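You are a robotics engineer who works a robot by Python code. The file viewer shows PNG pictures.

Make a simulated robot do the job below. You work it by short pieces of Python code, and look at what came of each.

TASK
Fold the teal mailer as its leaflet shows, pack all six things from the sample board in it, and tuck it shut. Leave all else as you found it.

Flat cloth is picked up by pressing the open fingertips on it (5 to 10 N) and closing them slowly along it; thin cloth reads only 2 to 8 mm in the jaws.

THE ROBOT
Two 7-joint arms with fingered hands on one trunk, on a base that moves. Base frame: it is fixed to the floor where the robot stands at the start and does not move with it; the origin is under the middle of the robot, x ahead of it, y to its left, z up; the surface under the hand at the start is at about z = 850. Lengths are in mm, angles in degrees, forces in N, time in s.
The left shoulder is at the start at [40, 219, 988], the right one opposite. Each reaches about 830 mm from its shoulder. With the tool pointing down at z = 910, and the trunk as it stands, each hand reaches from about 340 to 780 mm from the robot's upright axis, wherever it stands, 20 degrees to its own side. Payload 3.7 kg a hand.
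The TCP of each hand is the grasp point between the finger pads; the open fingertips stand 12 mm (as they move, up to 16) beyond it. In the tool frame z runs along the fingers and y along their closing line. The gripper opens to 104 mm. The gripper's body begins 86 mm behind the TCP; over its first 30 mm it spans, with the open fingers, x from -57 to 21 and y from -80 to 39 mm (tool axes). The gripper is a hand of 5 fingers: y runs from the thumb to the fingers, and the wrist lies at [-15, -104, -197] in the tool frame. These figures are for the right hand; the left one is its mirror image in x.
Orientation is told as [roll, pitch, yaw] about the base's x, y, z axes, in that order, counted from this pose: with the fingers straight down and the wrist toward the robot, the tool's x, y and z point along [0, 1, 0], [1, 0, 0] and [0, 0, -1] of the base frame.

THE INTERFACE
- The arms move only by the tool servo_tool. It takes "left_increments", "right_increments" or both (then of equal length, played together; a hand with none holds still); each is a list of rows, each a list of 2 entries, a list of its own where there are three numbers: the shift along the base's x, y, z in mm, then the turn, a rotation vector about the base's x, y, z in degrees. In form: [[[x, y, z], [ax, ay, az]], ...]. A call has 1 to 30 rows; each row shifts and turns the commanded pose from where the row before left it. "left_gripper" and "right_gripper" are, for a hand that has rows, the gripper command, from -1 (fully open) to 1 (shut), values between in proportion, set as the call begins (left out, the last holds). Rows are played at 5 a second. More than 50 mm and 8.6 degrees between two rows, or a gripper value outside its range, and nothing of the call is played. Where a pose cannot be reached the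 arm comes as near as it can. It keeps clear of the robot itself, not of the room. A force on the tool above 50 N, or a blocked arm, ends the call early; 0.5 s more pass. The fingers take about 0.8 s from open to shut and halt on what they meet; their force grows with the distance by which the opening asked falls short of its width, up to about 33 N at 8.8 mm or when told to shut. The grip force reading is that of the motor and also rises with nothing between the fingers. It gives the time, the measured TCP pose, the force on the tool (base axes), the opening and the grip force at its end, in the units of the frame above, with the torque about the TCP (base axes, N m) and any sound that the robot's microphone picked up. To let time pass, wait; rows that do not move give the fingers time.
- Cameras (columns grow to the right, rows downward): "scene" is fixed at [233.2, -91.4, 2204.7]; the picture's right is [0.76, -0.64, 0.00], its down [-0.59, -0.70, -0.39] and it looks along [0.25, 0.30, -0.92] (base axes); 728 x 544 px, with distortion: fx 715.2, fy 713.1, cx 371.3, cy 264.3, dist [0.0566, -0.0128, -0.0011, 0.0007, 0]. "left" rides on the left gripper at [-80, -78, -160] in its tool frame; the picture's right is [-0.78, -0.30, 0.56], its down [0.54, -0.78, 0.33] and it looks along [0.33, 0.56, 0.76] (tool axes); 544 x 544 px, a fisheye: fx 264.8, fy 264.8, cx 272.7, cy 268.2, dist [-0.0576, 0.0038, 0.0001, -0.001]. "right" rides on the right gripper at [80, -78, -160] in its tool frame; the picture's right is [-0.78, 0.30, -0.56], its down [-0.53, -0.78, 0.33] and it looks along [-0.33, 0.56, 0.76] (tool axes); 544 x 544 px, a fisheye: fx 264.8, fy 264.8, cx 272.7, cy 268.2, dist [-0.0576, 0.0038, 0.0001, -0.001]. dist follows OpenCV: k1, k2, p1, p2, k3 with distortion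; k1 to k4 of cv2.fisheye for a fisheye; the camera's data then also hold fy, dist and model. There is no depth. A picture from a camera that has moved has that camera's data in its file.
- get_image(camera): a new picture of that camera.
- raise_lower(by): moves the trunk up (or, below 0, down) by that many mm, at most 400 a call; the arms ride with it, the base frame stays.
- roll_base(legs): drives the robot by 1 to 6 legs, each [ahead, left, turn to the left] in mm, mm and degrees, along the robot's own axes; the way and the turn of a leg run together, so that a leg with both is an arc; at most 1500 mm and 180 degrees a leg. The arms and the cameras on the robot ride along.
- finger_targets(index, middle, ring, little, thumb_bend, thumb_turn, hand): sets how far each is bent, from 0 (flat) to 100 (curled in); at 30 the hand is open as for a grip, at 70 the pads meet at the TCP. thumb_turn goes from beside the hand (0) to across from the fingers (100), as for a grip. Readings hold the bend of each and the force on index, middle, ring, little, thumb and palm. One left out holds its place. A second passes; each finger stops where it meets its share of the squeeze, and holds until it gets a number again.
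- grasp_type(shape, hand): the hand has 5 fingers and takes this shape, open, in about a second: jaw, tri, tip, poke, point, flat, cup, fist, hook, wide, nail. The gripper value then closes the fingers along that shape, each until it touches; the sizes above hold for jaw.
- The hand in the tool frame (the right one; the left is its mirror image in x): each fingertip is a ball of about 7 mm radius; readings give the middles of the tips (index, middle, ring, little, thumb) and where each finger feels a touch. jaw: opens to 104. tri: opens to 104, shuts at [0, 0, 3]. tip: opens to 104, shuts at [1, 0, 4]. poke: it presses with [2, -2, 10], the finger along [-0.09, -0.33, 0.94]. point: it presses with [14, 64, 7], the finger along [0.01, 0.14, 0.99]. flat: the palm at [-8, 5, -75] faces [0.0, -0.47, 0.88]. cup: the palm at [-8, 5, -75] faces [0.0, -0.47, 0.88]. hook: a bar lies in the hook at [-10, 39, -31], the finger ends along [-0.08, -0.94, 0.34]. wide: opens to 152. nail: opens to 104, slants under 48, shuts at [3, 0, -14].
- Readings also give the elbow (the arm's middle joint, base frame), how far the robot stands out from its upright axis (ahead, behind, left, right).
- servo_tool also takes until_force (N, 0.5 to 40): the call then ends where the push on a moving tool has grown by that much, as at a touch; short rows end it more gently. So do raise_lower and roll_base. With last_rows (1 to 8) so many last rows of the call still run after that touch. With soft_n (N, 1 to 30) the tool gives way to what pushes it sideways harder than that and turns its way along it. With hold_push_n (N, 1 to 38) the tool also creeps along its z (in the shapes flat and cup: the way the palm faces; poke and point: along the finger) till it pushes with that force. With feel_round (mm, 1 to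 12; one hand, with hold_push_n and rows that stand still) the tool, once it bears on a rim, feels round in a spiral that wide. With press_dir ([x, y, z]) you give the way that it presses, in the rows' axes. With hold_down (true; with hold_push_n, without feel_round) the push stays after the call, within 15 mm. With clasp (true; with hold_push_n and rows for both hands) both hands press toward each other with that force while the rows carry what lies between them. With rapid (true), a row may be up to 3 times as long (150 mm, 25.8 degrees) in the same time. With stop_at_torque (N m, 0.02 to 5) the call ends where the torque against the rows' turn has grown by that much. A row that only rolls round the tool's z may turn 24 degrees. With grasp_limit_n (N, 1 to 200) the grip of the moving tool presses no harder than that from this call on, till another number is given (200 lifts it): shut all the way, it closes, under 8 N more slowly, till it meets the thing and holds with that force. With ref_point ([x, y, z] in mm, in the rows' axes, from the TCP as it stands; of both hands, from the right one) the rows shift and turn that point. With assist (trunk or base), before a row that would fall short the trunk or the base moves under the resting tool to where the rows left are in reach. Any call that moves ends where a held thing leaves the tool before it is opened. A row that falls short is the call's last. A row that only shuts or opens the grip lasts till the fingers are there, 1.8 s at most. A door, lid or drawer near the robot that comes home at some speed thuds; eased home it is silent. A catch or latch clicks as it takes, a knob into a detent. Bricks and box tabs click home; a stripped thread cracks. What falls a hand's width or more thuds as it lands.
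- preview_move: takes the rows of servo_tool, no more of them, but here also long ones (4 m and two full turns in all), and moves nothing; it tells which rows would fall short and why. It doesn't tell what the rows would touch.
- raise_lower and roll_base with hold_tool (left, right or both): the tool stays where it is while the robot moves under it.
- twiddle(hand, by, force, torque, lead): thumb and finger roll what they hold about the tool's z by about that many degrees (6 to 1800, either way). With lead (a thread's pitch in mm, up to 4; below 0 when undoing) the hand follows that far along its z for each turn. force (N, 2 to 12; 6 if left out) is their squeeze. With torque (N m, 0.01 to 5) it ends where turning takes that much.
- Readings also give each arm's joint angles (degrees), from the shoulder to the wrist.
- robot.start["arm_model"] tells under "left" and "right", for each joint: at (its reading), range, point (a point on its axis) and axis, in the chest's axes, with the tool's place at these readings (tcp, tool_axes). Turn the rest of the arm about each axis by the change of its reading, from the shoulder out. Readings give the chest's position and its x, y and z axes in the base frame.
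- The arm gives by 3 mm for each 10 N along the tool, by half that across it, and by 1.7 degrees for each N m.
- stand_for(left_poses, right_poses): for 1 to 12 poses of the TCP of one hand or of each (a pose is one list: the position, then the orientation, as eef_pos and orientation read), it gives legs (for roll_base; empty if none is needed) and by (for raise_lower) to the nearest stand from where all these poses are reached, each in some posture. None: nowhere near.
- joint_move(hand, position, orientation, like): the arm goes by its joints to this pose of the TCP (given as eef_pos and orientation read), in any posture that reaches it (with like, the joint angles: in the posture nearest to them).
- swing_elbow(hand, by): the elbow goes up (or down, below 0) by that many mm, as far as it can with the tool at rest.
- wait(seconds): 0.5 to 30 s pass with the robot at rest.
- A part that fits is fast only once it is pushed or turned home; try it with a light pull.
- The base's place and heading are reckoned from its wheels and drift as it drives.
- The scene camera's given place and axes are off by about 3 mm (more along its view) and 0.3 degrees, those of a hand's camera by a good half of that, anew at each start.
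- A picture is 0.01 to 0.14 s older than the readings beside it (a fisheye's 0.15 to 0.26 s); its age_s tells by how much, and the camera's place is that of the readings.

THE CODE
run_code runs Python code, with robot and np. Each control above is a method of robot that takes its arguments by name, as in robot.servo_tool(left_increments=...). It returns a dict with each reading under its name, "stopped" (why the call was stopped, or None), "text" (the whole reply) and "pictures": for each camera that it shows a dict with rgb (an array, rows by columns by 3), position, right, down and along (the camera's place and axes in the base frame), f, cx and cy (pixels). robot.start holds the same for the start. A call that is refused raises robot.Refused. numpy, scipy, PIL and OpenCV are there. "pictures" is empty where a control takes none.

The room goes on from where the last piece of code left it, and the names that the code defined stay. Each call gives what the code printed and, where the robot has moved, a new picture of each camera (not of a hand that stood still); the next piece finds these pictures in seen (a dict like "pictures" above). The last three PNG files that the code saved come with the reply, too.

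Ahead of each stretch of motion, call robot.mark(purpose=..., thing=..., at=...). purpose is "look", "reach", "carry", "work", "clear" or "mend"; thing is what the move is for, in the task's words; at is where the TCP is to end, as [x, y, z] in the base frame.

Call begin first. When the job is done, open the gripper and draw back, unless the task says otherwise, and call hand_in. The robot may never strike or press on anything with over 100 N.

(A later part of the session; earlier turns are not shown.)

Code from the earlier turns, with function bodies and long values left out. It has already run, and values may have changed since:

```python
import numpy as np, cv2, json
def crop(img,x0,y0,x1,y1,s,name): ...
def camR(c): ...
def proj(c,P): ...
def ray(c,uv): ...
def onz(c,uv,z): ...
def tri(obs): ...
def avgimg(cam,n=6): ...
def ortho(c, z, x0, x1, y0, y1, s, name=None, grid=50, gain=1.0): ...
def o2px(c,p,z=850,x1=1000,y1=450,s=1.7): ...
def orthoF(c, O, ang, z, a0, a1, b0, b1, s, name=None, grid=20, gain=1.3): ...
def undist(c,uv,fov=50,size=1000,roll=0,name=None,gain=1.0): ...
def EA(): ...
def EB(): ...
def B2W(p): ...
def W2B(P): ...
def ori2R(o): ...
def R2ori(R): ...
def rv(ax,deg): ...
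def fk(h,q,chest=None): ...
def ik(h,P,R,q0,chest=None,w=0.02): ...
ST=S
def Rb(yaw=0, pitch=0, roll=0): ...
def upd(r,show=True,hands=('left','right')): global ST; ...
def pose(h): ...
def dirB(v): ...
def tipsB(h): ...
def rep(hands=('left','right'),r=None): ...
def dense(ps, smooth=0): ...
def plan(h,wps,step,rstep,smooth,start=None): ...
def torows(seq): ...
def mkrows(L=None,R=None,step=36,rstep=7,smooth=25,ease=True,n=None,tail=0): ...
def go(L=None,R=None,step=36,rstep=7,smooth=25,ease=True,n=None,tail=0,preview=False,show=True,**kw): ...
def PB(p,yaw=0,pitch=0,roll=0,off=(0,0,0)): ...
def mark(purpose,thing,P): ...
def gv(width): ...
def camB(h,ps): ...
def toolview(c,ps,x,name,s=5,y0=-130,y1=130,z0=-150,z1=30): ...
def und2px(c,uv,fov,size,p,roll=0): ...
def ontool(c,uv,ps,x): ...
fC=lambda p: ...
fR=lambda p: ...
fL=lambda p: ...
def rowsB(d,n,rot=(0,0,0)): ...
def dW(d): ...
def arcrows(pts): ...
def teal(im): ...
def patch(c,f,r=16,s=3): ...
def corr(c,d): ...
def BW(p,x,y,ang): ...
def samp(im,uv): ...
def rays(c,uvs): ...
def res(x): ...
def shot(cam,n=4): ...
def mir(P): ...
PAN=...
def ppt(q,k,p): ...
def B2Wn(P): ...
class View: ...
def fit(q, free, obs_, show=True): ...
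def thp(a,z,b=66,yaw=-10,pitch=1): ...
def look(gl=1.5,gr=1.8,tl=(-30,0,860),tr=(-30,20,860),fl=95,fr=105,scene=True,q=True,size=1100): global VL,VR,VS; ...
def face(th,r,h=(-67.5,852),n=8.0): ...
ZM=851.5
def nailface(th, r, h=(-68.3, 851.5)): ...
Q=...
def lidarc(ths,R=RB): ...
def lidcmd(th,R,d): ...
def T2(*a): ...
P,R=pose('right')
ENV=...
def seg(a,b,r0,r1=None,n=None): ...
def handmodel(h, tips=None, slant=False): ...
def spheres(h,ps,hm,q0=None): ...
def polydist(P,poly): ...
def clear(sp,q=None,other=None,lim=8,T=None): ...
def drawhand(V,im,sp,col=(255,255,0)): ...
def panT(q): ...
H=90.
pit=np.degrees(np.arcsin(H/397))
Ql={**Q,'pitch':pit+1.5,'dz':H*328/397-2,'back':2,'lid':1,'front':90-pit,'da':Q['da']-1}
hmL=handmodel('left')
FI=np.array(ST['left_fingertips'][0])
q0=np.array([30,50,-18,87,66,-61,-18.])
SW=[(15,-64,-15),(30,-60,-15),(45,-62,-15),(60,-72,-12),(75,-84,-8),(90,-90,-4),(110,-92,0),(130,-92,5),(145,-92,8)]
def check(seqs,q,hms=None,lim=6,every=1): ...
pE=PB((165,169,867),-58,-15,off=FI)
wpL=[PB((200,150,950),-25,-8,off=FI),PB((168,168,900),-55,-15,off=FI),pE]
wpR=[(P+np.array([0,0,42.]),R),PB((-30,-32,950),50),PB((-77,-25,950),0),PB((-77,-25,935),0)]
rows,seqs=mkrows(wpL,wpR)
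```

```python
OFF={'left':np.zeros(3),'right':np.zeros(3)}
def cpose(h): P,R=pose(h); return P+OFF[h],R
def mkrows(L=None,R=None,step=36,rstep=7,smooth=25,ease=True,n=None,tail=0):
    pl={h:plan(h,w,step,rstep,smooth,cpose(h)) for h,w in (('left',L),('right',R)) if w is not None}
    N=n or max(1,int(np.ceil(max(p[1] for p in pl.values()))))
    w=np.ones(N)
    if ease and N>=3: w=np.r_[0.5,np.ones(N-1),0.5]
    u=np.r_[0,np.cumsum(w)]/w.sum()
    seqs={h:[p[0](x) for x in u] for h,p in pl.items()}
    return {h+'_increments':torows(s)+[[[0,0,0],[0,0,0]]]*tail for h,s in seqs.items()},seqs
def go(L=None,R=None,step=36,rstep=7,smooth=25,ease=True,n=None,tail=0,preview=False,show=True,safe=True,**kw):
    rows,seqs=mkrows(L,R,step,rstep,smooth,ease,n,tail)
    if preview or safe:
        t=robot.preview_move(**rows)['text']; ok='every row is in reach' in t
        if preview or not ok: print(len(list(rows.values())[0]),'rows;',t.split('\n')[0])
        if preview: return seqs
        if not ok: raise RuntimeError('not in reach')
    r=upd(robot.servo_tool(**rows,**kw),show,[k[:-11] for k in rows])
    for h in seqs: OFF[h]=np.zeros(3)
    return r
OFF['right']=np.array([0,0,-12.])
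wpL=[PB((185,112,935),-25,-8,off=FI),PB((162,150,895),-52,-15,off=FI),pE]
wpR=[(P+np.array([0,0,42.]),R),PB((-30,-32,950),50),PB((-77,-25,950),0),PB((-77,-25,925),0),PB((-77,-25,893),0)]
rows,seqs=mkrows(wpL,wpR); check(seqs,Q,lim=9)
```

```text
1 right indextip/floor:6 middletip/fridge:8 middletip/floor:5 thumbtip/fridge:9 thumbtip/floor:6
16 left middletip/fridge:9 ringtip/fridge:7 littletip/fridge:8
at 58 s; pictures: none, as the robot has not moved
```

```python
mark('mend','teal mailer',wpR[-1])
go(wpL,wpR,tail=1)
print(tipsB('left'),tipsB('right'))
upd(robot.servo_tool(right_increments=rowsB((0,0,0),1),right_gripper=1,grasp_limit_n=15),hands=['right'])
print(tipsB('right'))
```

```text
t 62.4 stopped: None
   | left joints allow a turn about the tool's z of: [50.0, -20.0]
   | right joints allow a turn about the tool's z of: [130.0, -150.0]
  left tcpB [129.8 246.4 824.8] rpyB [  0.3 -15.2 -57.9] F [-0.1  0.3 -0.4] w 0.3 ff [0.0, 0.0, 0.0, 0.0, 0.0, 0.0] elbowB [-214.6  485.3 1009. ]
  right tcpB [-80.1 -27.6 892.6] rpyB [ 0.4  0.9 -0.7] F [-0.6 -0.1 -0.7] w 64.4 ff [0.0, 0.0, 0.0, 0.1, 0.1, 0.1] elbowB [-331.1 -290.3 1035.7]
[[164.9 168.6 870. ]
 [189.5 168.7 870.5]
 [203.9 190.2 873.9]
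 [209.8 221.1 879.6]
 [118.5 188.7 884.4]] [[ -41.9  -22.8  887.9]
 [ -42.2  -39.4  887.8]
 [ -41.6  -55.4  892.2]
 [ -39.6  -71.5  903.6]
 [-119.   -27.3  890.3]]
t 65.5 stopped: None
   | left_mean force: [0.07, -0.19, 0.09]
   | right_mean force: [0.2, 0.28, 0.43]
   | right_touch: [[5.9, 0.4, 4.6], [-10.4, -1.2, 4.4], [-28.5, -2.3, 2.0], -, [0.0, -4.9, 1.5]]
   | right joints allow a turn about the tool's z of: [130.0, -150.0]
  right tcpB [-79.3 -27.1 893.7] rpyB [ 0.4  0.9 -0.4] F [0.3 0.8 1.3] w 0.2 ff [9.3, 2.1, 3.7, 0.0, 14.2, 0.1] elbowB [-329.1 -292.7 1037.7]
[[-75.8 -21.4 889.6]
 [-75.  -37.7 891.1]
 [-76.4 -55.5 892.8]
 [-77.3 -70.2 905.9]
 [-88.8 -27.3 891.5]]
at 66 s; pictures: scene, right, left
```

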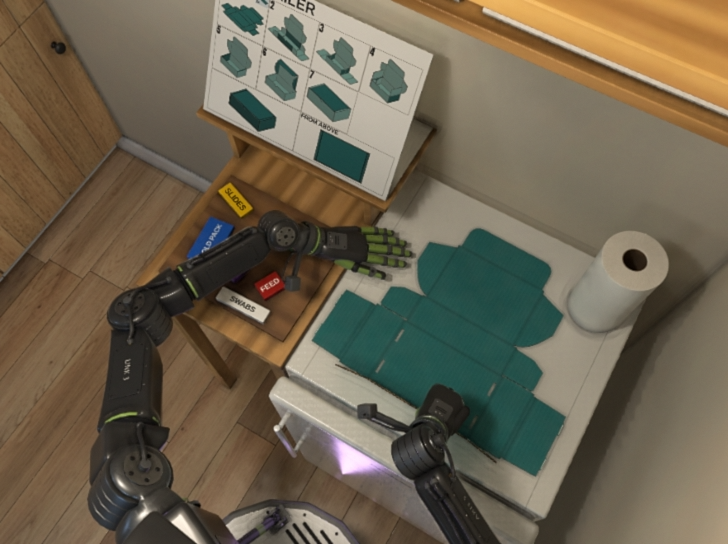

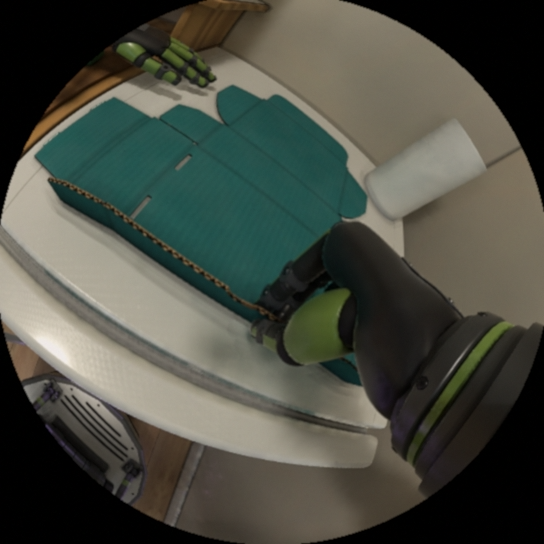

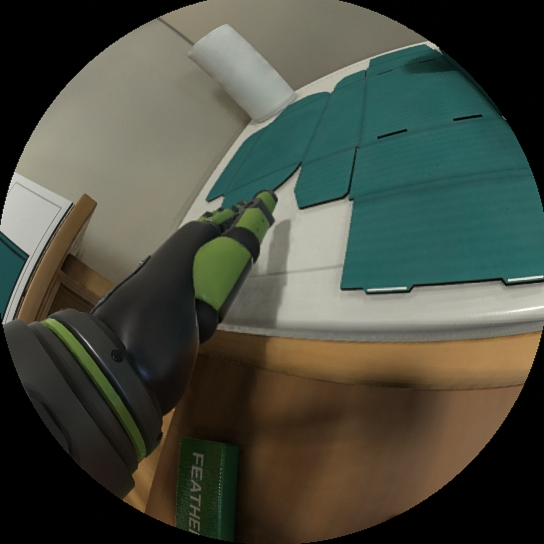

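```python
print(ST['left_fingertips'])
FI=np.array(ST['left_fingertips'][0]); hmL=handmodel('left')
P,R=pose('right'); pG=(P,R)
wp=[(P+dW((6,0,40)),R),(P+dW((14,0,76)),R),(P+dW((24,0,108)),R)]
mark('mend','teal mailer',wp[-1])
go(None,wp,step=20,tail=2)
Ql={**Q,'pitch':17.5,'dz':87,'back':2,'lid':1,'front':73,'da':Q['da']+7}
VL=View(shot('left'),(150,110,880),80,1100); VL.img('a.png',Ql,gain=1.6)
VS=View(shot('scene'),(60,0,880),26,1000); VS.img('c.png',Ql,gain=1.4);
```

```text
[[-11.4, 93.4, -21.5], [9.4, 106.1, -18.5], [33.1, 96.7, -24.4], [54.6, 76.0, -35.9], [-40.0, 57.0, -46.5]]
t 67.6 stopped: None
   | left_mean force: [0.09, -0.22, -0.23]
   | right_mean force: [0.1, -0.51, -0.24]
   | right_touch: [[5.5, 0.3, 4.8], [-10.2, -0.4, 3.3], [-26.7, -2.5, 0.1], -, [-0.1, -3.1, 2.8]]
   | right joints allow a turn about the tool's z of: [100.0, -120.0]
  right tcpB [ -53.8  -26.7 1000.2] rpyB [ 0.4  1.  -0.5] F [0.1 0.4 0.6] w 0.2 ff [9.5, 1.8, 2.4, 0.1, 13.8, 0.1] elbowB [-311.4 -272.7 1100. ]
at 68 s; pictures: scene, right, a.png, c.png
```

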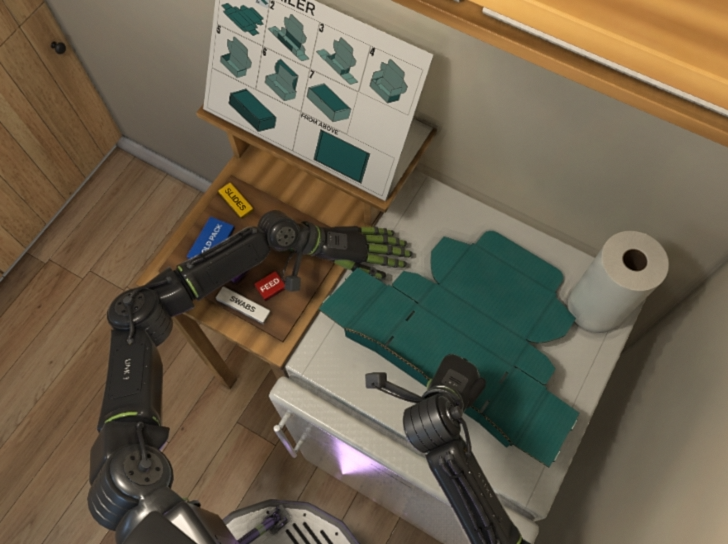

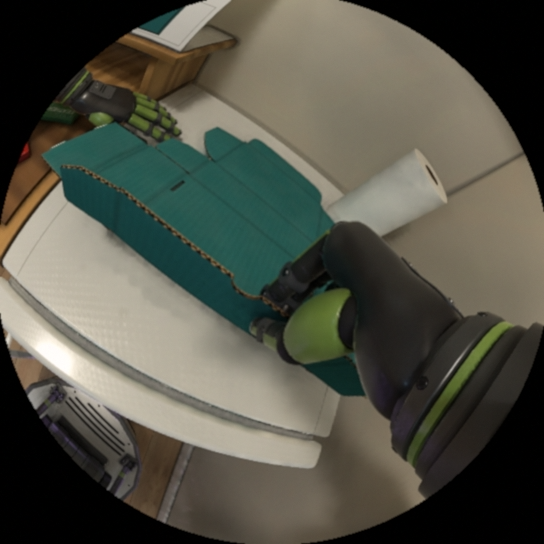

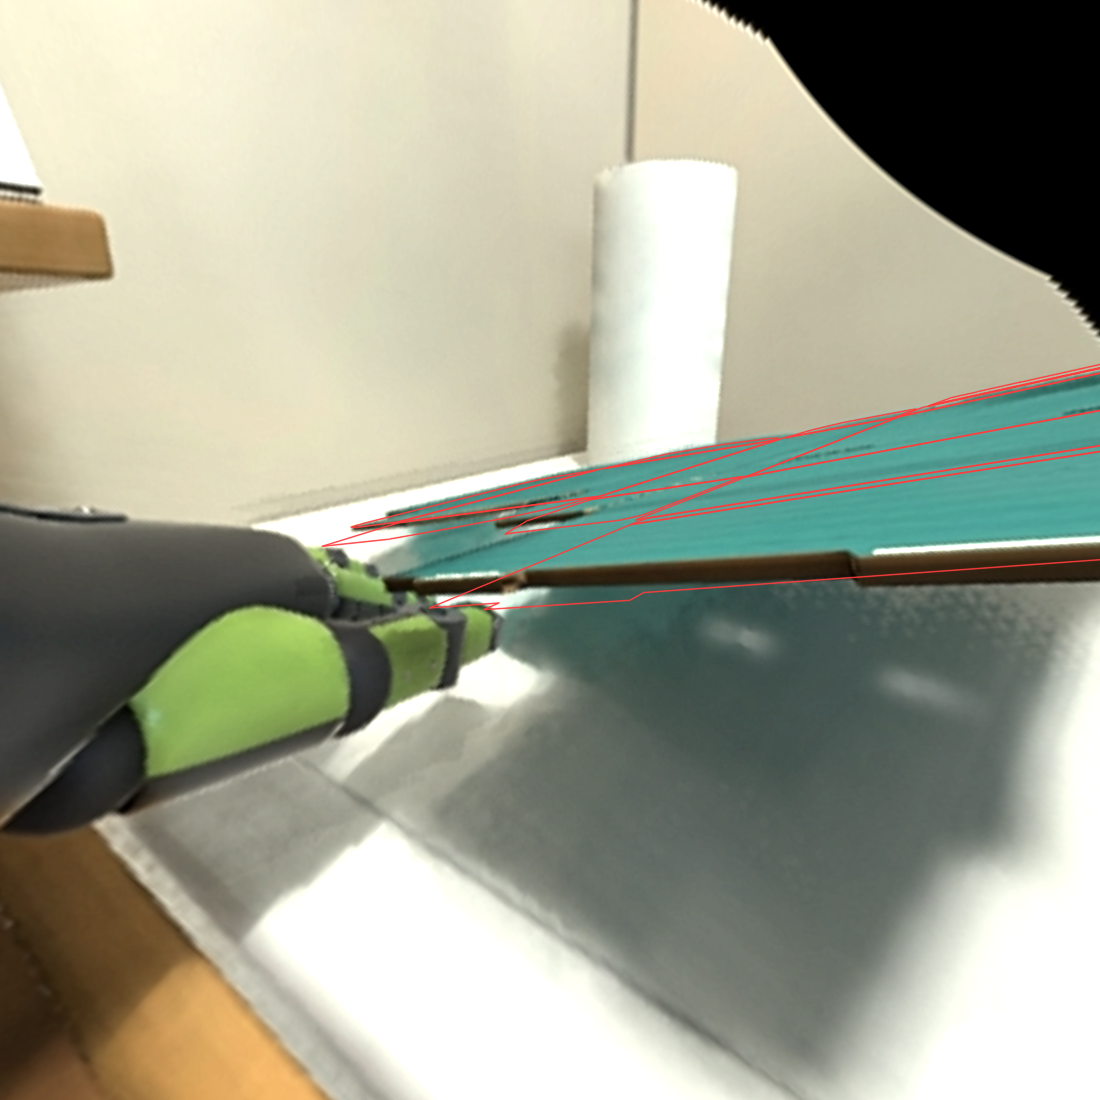

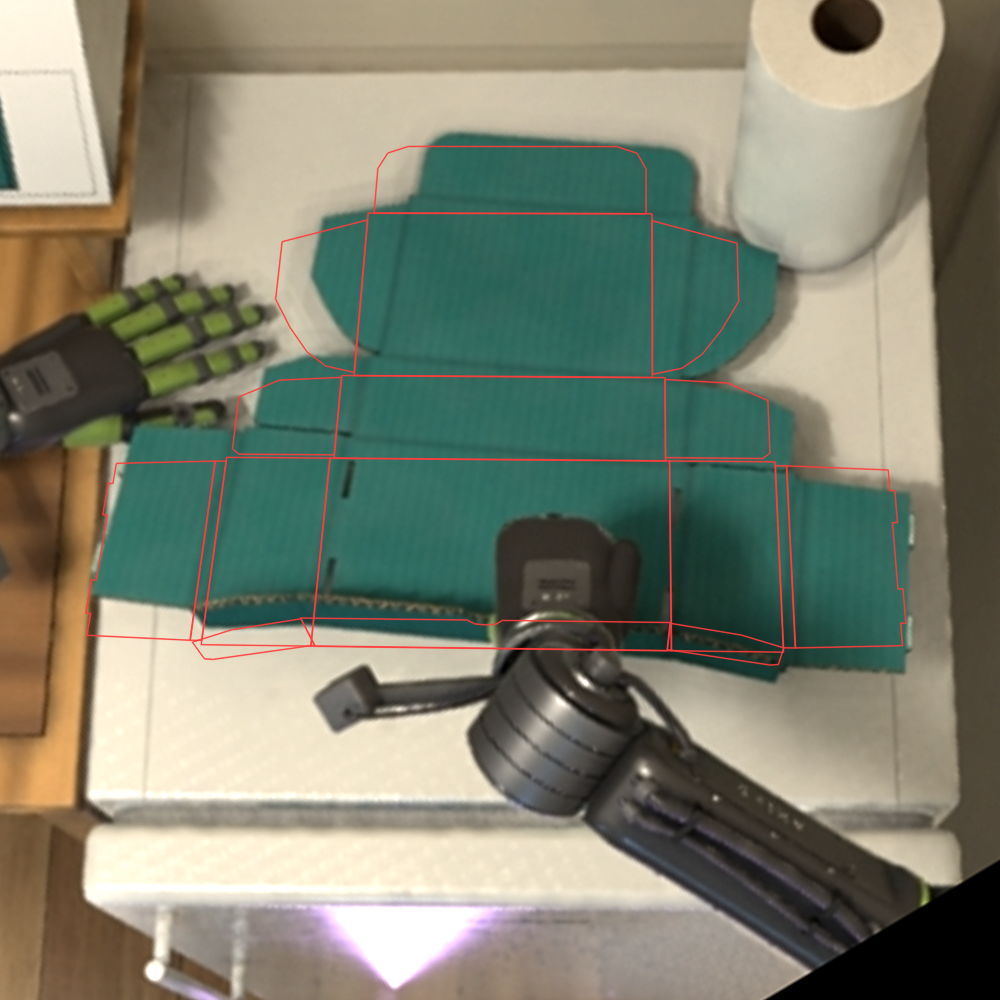

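```python
Ql=fit(Ql,['da','db','dyaw','dz','pitch'],[(VS,(324,217),'wingL',(243.5,152.5)),(VS,(778,256),'wingR',(243.5,-152.5)),(VS,(133,428),'inL',(63.5,241.5)),(VS,(909,493),'inR',(63.5,-241.5)),(VS,(905,670),'inR',(-63.5,-241.5)),(VS,(262,370),'ebL',(116,169)),(VS,(795,413),'ebR',(116,-169)),
  (VL,(385,582),'inL',(63.5,241.5)),(VL,(352,527),'wingL',(243.5,152.5))])
P,R=pose('right')
wp=[(P+dW((-2,2,0)),rv([0,0,1],-Ql['dyaw']-0.3)@R)]
mark('mend','teal mailer',wp[-1])
go(None,wp,n=3,tail=2)
Ql['dyaw']=-0.3; Ql['db']+=7; Ql['da']-=4
VL=View(shot('left'),(150,110,880),80,1100); VL.img('a.png',Ql,gain=1.6)
VS=View(shot('scene'),(60,0,880),26,1000); VS.img('c.png',Ql,gain=1.4);
```

```text
{'da': np.float64(14.8), 'db': np.float64(-6.9), 'dyaw': np.float64(-5.4), 'dz': np.float64(80.4), 'pitch': np.float64(16.4)} res [-0.1 -0.3 -0.3 -1.3  2.4  0.6 -1.5 -0.4 -1.3  0.1  1.6  0.5 -1.4 -0.2  0.2 -1.1 -0.3  1.7]
t 68.9 stopped: None
   | left_mean force: [0.19, -0.12, 0.06]
   | right_mean force: [-0.07, 0.66, -0.84]
   | right_touch: [[1.7, 0.4, 4.3], [-7.3, -0.2, 1.8], [-27.2, -3.7, -0.3], -, [-2.1, -3.4, 1.7]]
   | right joints allow a turn about the tool's z of: [110.0, -120.0]
  right tcpB [-56.1 -25.4 999.6] rpyB [0.5 0.9 4.2] F [ 0.2  0.2 -0.7] w 0.2 ff [10.5, 2.8, 1.9, 0.0, 14.0, 0.0] elbowB [-309.8 -279.4 1094.9]
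at 69 s; pictures: scene, right, a.png, c.png
```

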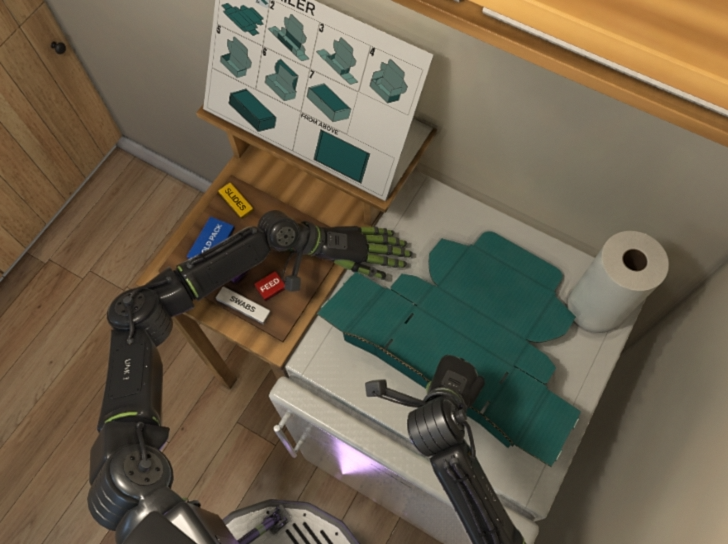

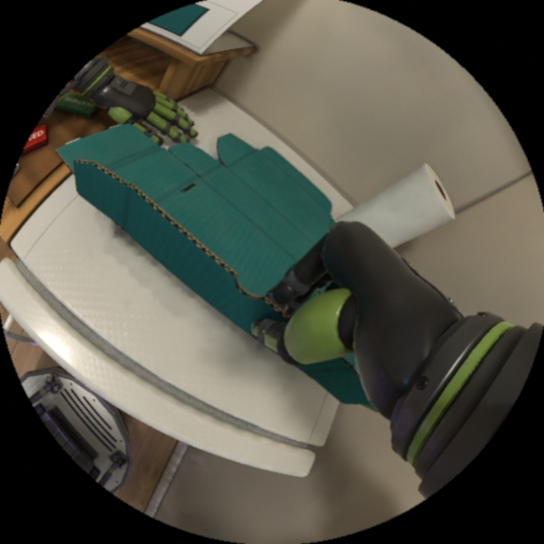

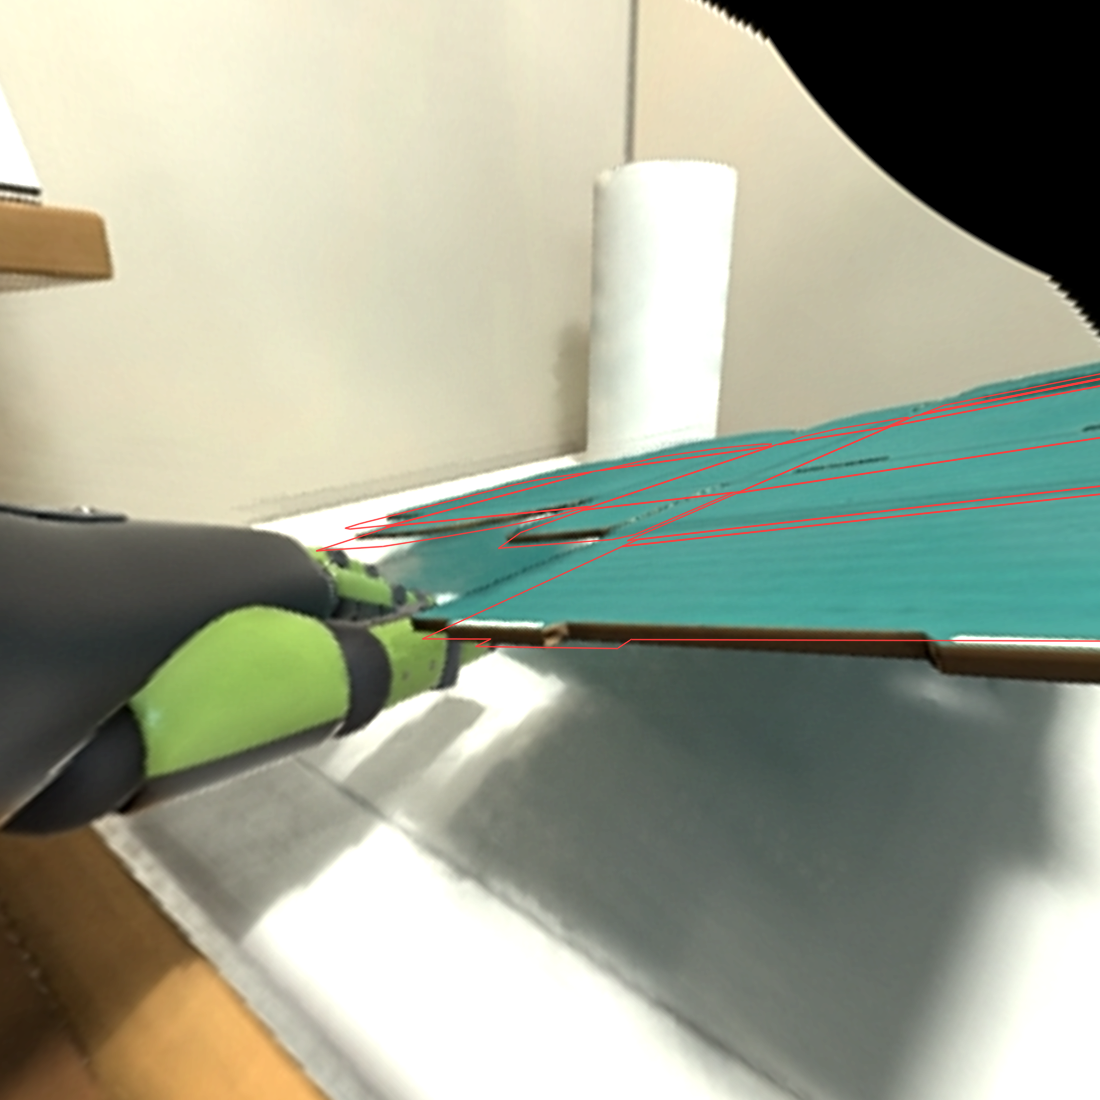

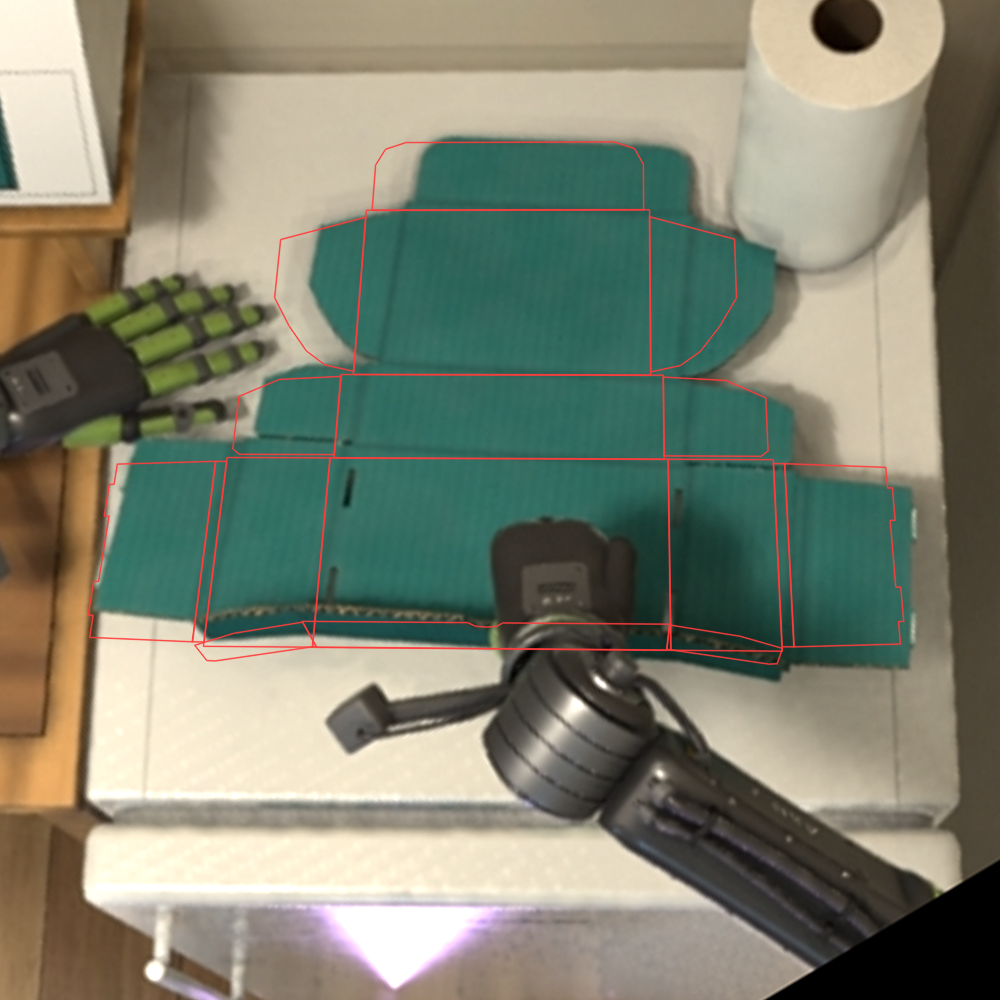

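```python
Ql=fit(Ql,['da','db','dyaw','dz','pitch','roll'],[(VS,(319,226),'wingL',(243.5,152.5)),(VS,(775,252),'wingR',(243.5,-152.5)),(VS,(134,440),'inL',(63.5,241.5)),(VS,(911,488),'inR',(63.5,-241.5)),(VS,(909,667),'inR',(-63.5,-241.5)),(VS,(260,380),'ebL',(116,169)),(VS,(794,409),'ebR',(116,-169)),
  (VL,(412,624),'inL',(63.5,241.5)),(VL,(357,537),'wingL',(243.5,152.5))])
print('wing',ppt(Ql,'wingL',(195,152)),ppt(Ql,'wingL',(243,152)),ppt(Ql,'wingL',(186,130)),'ear',ppt(Ql,'ebL',(116,169)))
q0=np.array(ST['left_joint angles'])
for p,yaw,pt in [((196,112,861),-68,-15),((192,113,861),-70,-15)]:
    sp=spheres('left',PB(p,yaw,pt,off=FI),hmL,q0); print(clear(sp,Ql)); print('   ',sp['middletip'][-1],sp['thumbtip'][-1],sp['ringtip'][-1],sp['littletip'][-1])
    Qd={**Q,'da':-3,'db':-6,'dyaw':-4.5,'back':9}; print(clear(sp,Qd),ppt(Qd,'wingL',(186,130)))
```

```text
{'da': np.float64(10.0), 'db': np.float64(-5.5), 'dyaw': np.float64(-5.5), 'dz': np.float64(86.9), 'pitch': np.float64(16.7), 'roll': np.float64(-3.1)} res [ 0.4  0.8  0.5 -1.   1.4  1.3 -1.2 -1.  -1.6 -0.9  1.3  1.1 -1.1 -0.  -0.1 -0.6 -0.2  0.6]
wing [209.6 128.  879.8] [256.1 123.6 868.5] [199.1 106.9 883.1] ear [134.6 152.1 897.9]
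index/wingL:-4 indextip/fridge:4 middle/fridge:7 middle/wingL:-1 middletip/fridge:4 middletip/wingL:6 ring/wingL:2 ringtip/fridge:8 ringtip/wingL:-1 wrist/shelf:17
    [220.2 107.7 861.4   7. ] [153.9 139.9 875.7   7. ] [238.2 126.4 864.7   7. ] [249.5 155.8 870.4   7. ]
index/wingL:-8 indextip/fridge:4 indextip/wingL:-4 middle/fridge:7 middle/wingL:-8 middletip/fridge:4 middletip/wingL:2 ring/wingL:1 ringtip/fridge:8 ringtip/wingL:2 wrist/shelf:17 [191.2 109.1 869.8]
index/wingL:-2 indextip/fridge:4 middle/fridge:7 middle/wingL:0 middletip/fridge:4 middletip/wingL:7 ring/wingL:1 ringtip/fridge:8 ringtip/wingL:0 wrist/post:23 wrist/shelf:13
    [216.  107.9 861.4   7. ] [150.9 142.3 875.7   7. ] [234.6 125.9 864.7   7. ] [247.  154.9 870.4   7. ]
index/wingL:-9 indextip/fridge:4 indextip/wingL:-4 middle/fridge:7 middle/wingL:-8 middletip/fridge:4 middletip/wingL:2 ring/wingL:1 ringtip/fridge:8 ringtip/wingL:1 wrist/post:23 wrist/shelf:13 [191.2 109.1 869.8]
at 69 s; pictures: none, as the robot has not moved
```

```python
wp=[PB((178,150,863),-64,-16,off=FI),PB((191,112,861),-70,-16,off=FI)]
mark('reach','lid and back wall of the mailer',wp[-1])
go(wp,step=15,tail=1)
print(tipsB('left'))
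P,R=pose('right')
wp=[(P+dW((-8,0,-32)),R),(P+dW((-15,0,-68)),R),(P+dW((-20,0,-98)),R)]
mark('mend','teal mailer',wp[-1])
go(None,wp,step=22,tail=1)
VL=View(shot('left'),(150,110,880),80,1100); VL.img('a.png',None,gain=1.6);
```

```text
t 70.8 stopped: None
   | left_touch: [-, [12.1, 80.4, -56.4], -, -, -]
   | right_touch: [[9.6, -0.2, 4.6], [-10.5, -3.0, 2.9], [-27.0, -5.0, 0.1], -, [0.8, -3.9, 4.1]]
   | left joints allow a turn about the tool's z of: [10.0, -30.0]
  left tcpB [173.9 192.4 813.9] rpyB [ -0.4 -15.8 -69.8] F [-0.4 -0.1 -0.5] w 0.3 ff [0.0, 0.4, 0.0, 0.0, 0.1, 0.0] elbowB [-156.9  385.9 1006.6]
[[192.3 109.7 860.1]
 [216.3 104.6 860.5]
 [235.  122.7 863.5]
 [247.3 151.8 868.8]
 [151.2 139.2 874.4]]
t 72.4 stopped: None
   | left_touch: [-, [7.9, 82.0, -53.6], -, -, -]
   | right_touch: [[7.0, -0.1, 5.1], [-9.4, -3.8, 3.0], [-26.0, -5.6, -0.9], -, [0.4, -4.8, 2.2]]
   | right joints allow a turn about the tool's z of: [130.0, -140.0]
  right tcpB [-75.8 -26.2 902.6] rpyB [0.4 0.7 4.3] F [ 0.2  0.6 -0.5] w 0.2 ff [12.4, 0.9, 0.7, 0.0, 13.8, 0.0] elbowB [-328.8 -292.7 1039.8]
at 72 s; pictures: scene, right, left, a.png
```

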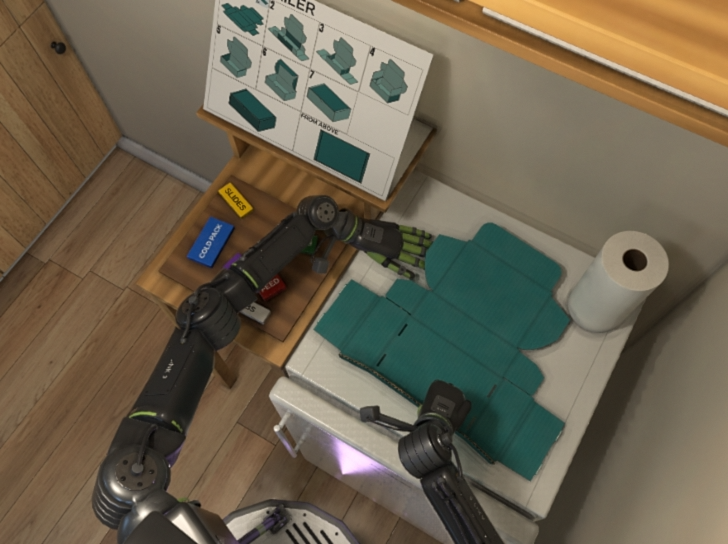

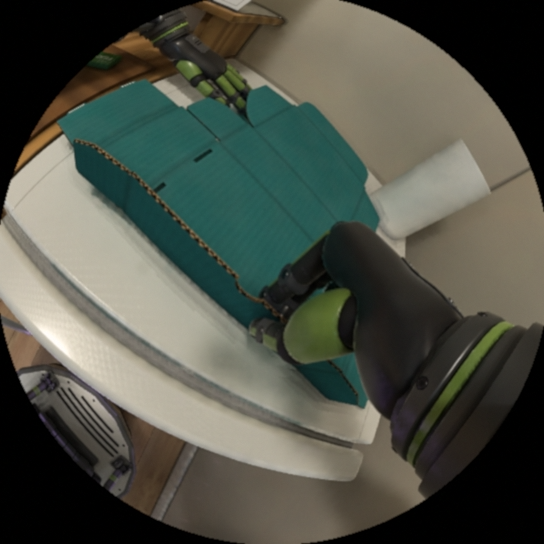

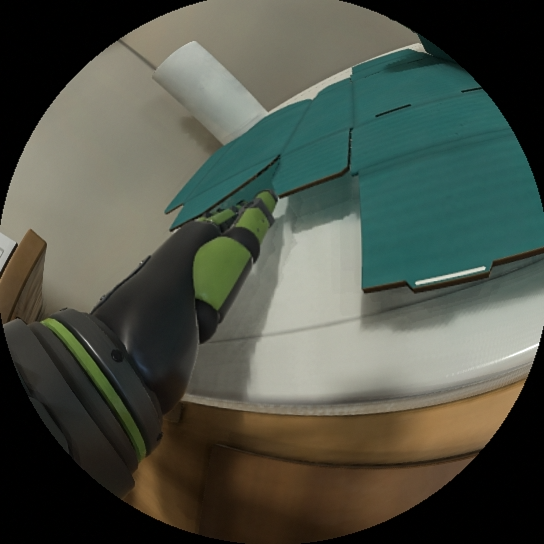

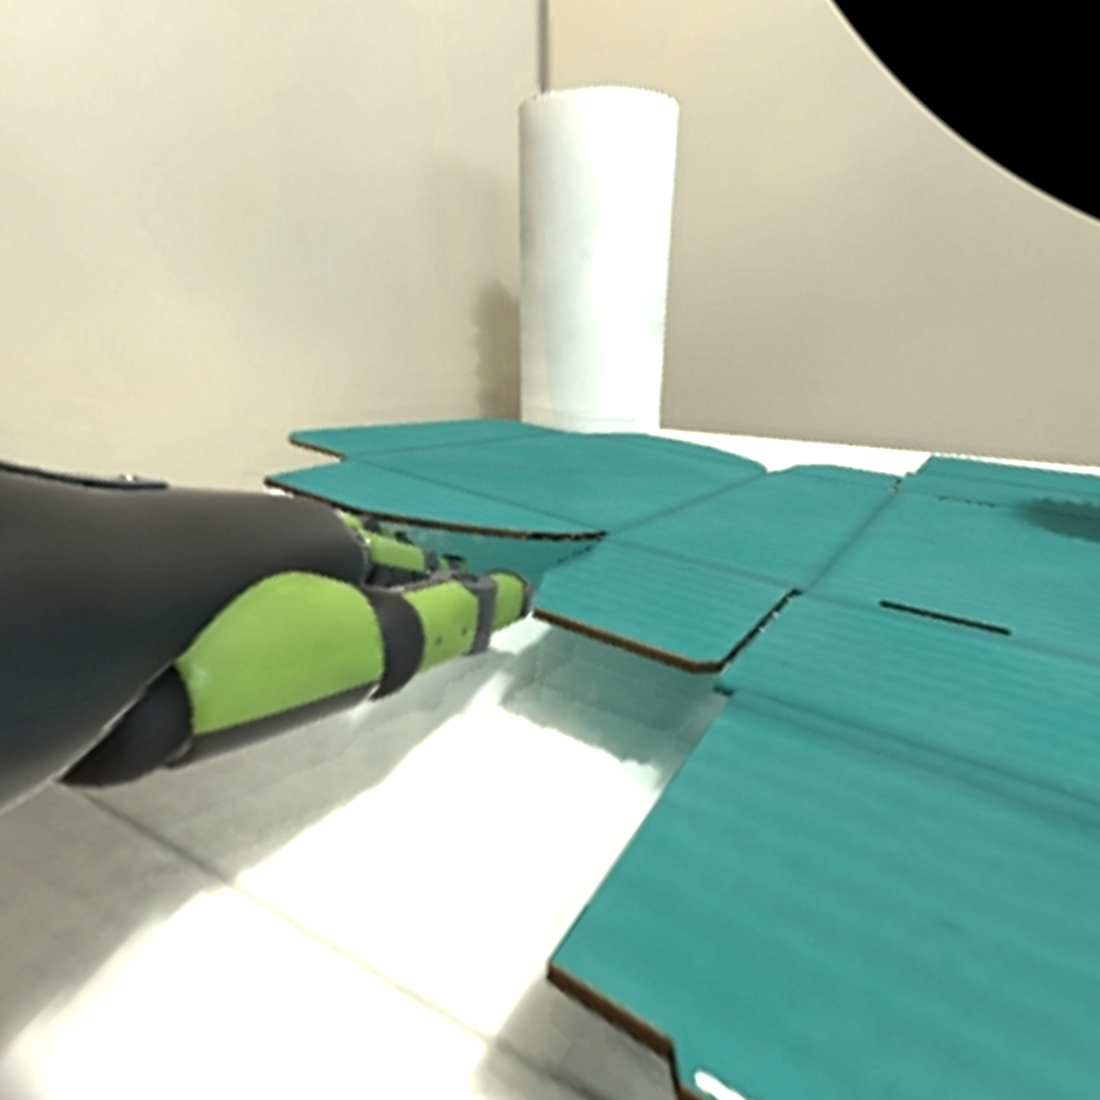

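```python
P,R=pose('right')
mark('reach','teal mailer',PB((0,-35,864),12))
go(None,[(P+dW((0,0,-8)),R)],n=1,show=False)
upd(robot.servo_tool(right_increments=rowsB((0,0,0),1),right_gripper=gv(62)),False)
go(None,[PB((-74,-26,948),5),PB((-10,-33,948),10),PB((0,-35,920),12),PB((0,-35,886),12)],smooth=18,tail=1)
Qd={**Q,'da':-3,'db':-6,'dyaw':-4.5,'back':5,'roll':4,'dz':12}
VL=View(shot('left'),(100,80,870),90,1100); VL.img('a.png',Qd,gain=1.6)
VS=View(shot('scene'),(60,0,880),26,1000); VS.img('c.png',Qd,gain=1.4);
```

```text
t 76.5 stopped: None
   | left_touch: [[-12.3, 83.0, -46.0], -, -, -, -]
   | right joints allow a turn about the tool's z of: [100.0, -80.0]
  right tcpB [  1.  -35.6 885.4] rpyB [ 0.4  0.1 11.7] F [ 0.  -0.2 -0.3] w 61.4 ff [0.1, 0.1, 0.0, 0.0, 0.1, 0.0] elbowB [-320.2 -266.5 1040.9]
at 77 s; pictures: scene, right, left, a.png, c.png
```

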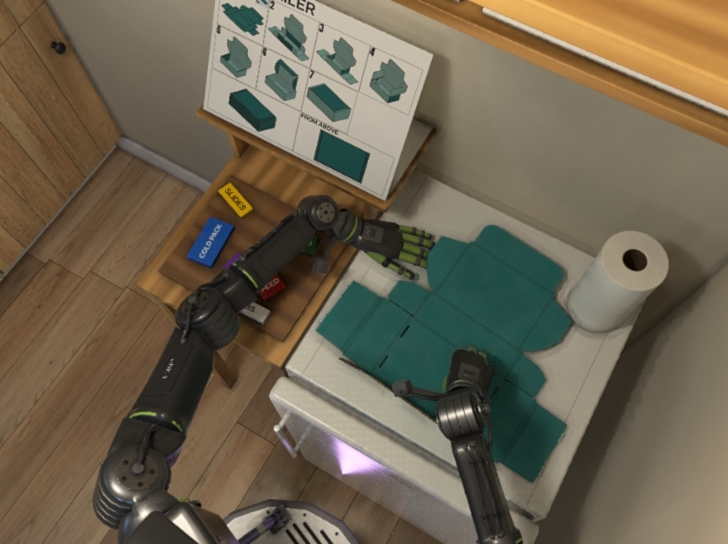

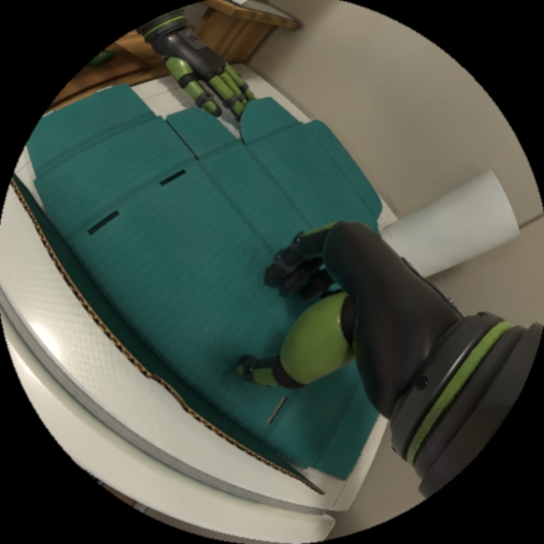

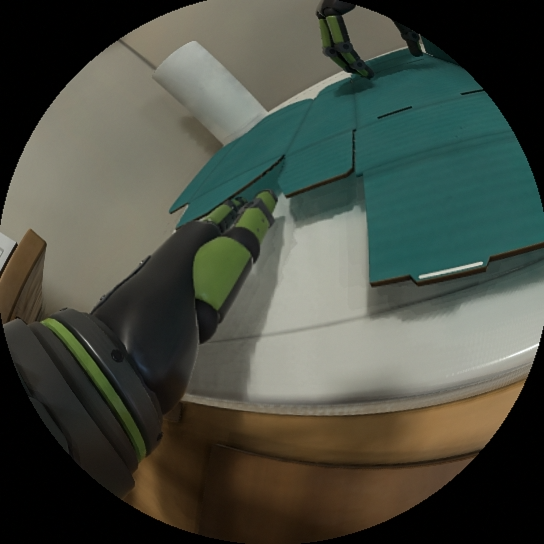

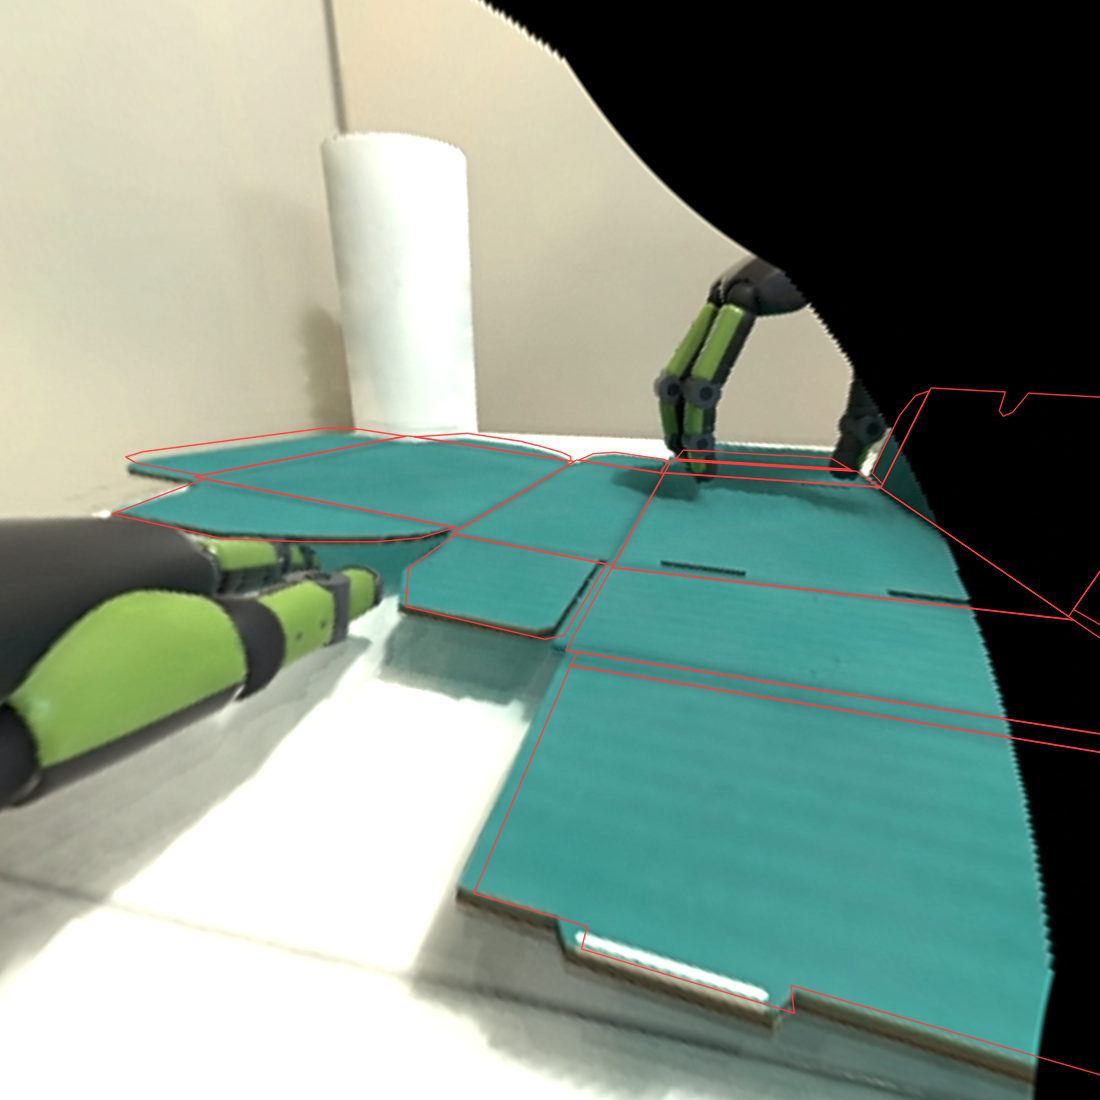

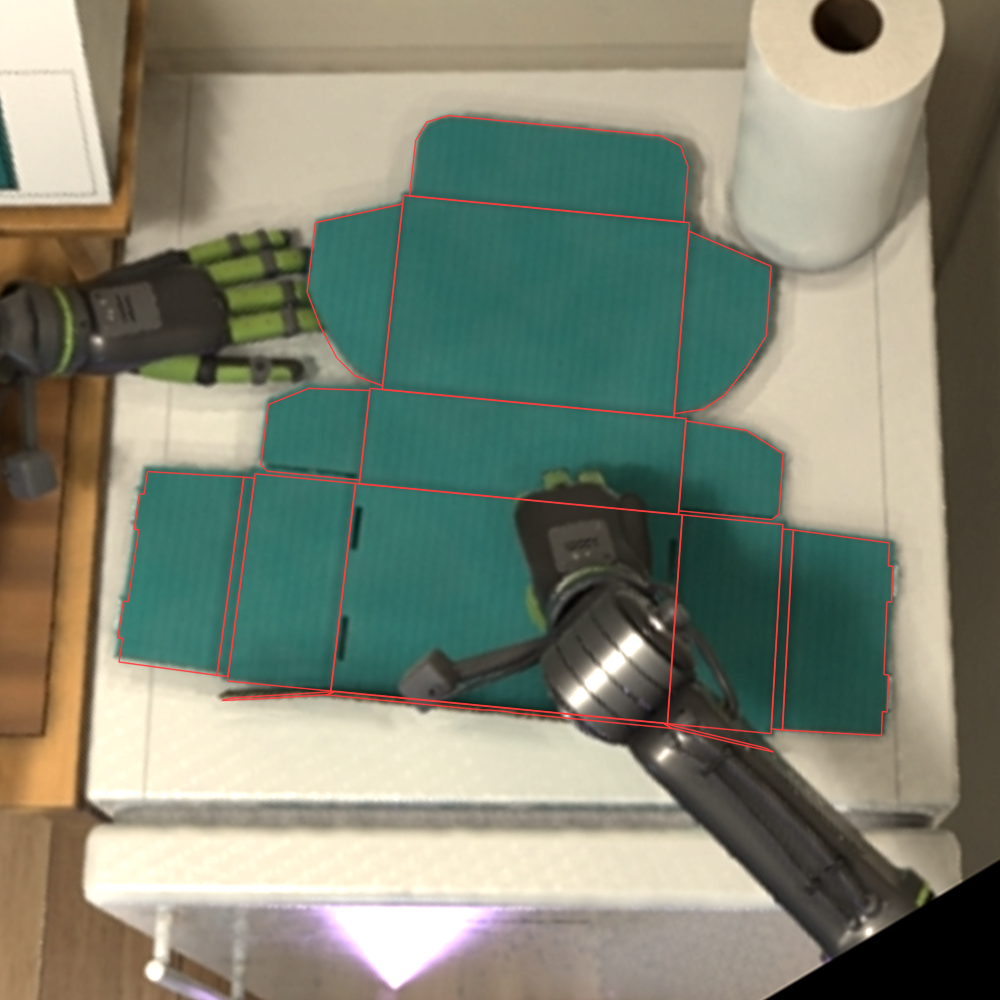

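```python
upd(robot.servo_tool(right_increments=rowsB((0,0,-22),4)),False)
upd(robot.servo_tool(right_increments=rowsB((0,0,0),3),hold_push_n=22,hold_down=True))
Q.update(da=-2.,db=-6.,dyaw=-4.6,back=10,lid=3,wingL=4)
t0=tipsB('left')[0]; print(t0)
VL=View(shot('left'),(100,80,870),90,1100); VL.img('a.png',Q,gain=1.6)
VR=View(shot('right'),(30,40,860),100,1100); VR.img('b.png',Q,gain=1.8);
```

```text
t 79.2 stopped: None
   | left_mean force: [-0.66, 0.78, -2.24]
   | left_touch: [[-13.1, 91.0, -49.8], -, -, -, -]
   | right_mean force: [1.26, -1.66, 14.13]
   | right_touch: [[10.2, 40.5, 12.2], [-10.3, 37.1, 11.6], -, -, [3.8, -44.6, 11.1]]
   | right joints allow a turn about the tool's z of: [90.0, -80.0]
  left tcpB [172.1 193.6 815.3] rpyB [ -0.2 -15.7 -69.9] F [-0.1  1.5 -1.3] w 95.8 ff [2.3, 0.1, 0.0, 0.0, 0.0, 0.0] elbowB [-156.   384.  1007.7]
  right tcpB [  2.4 -37.6 864.5] rpyB [ 0.4 -0.4 11.5] F [ 1.3 -2.5 20.2] w 61.7 ff [1.6, 4.7, 0.0, 0.0, 14.3, 0.1] elbowB [-319.1 -265.7 1027.9]
[190.8 109.3 868.9]
at 79 s; pictures: scene, right, a.png, b.png
```

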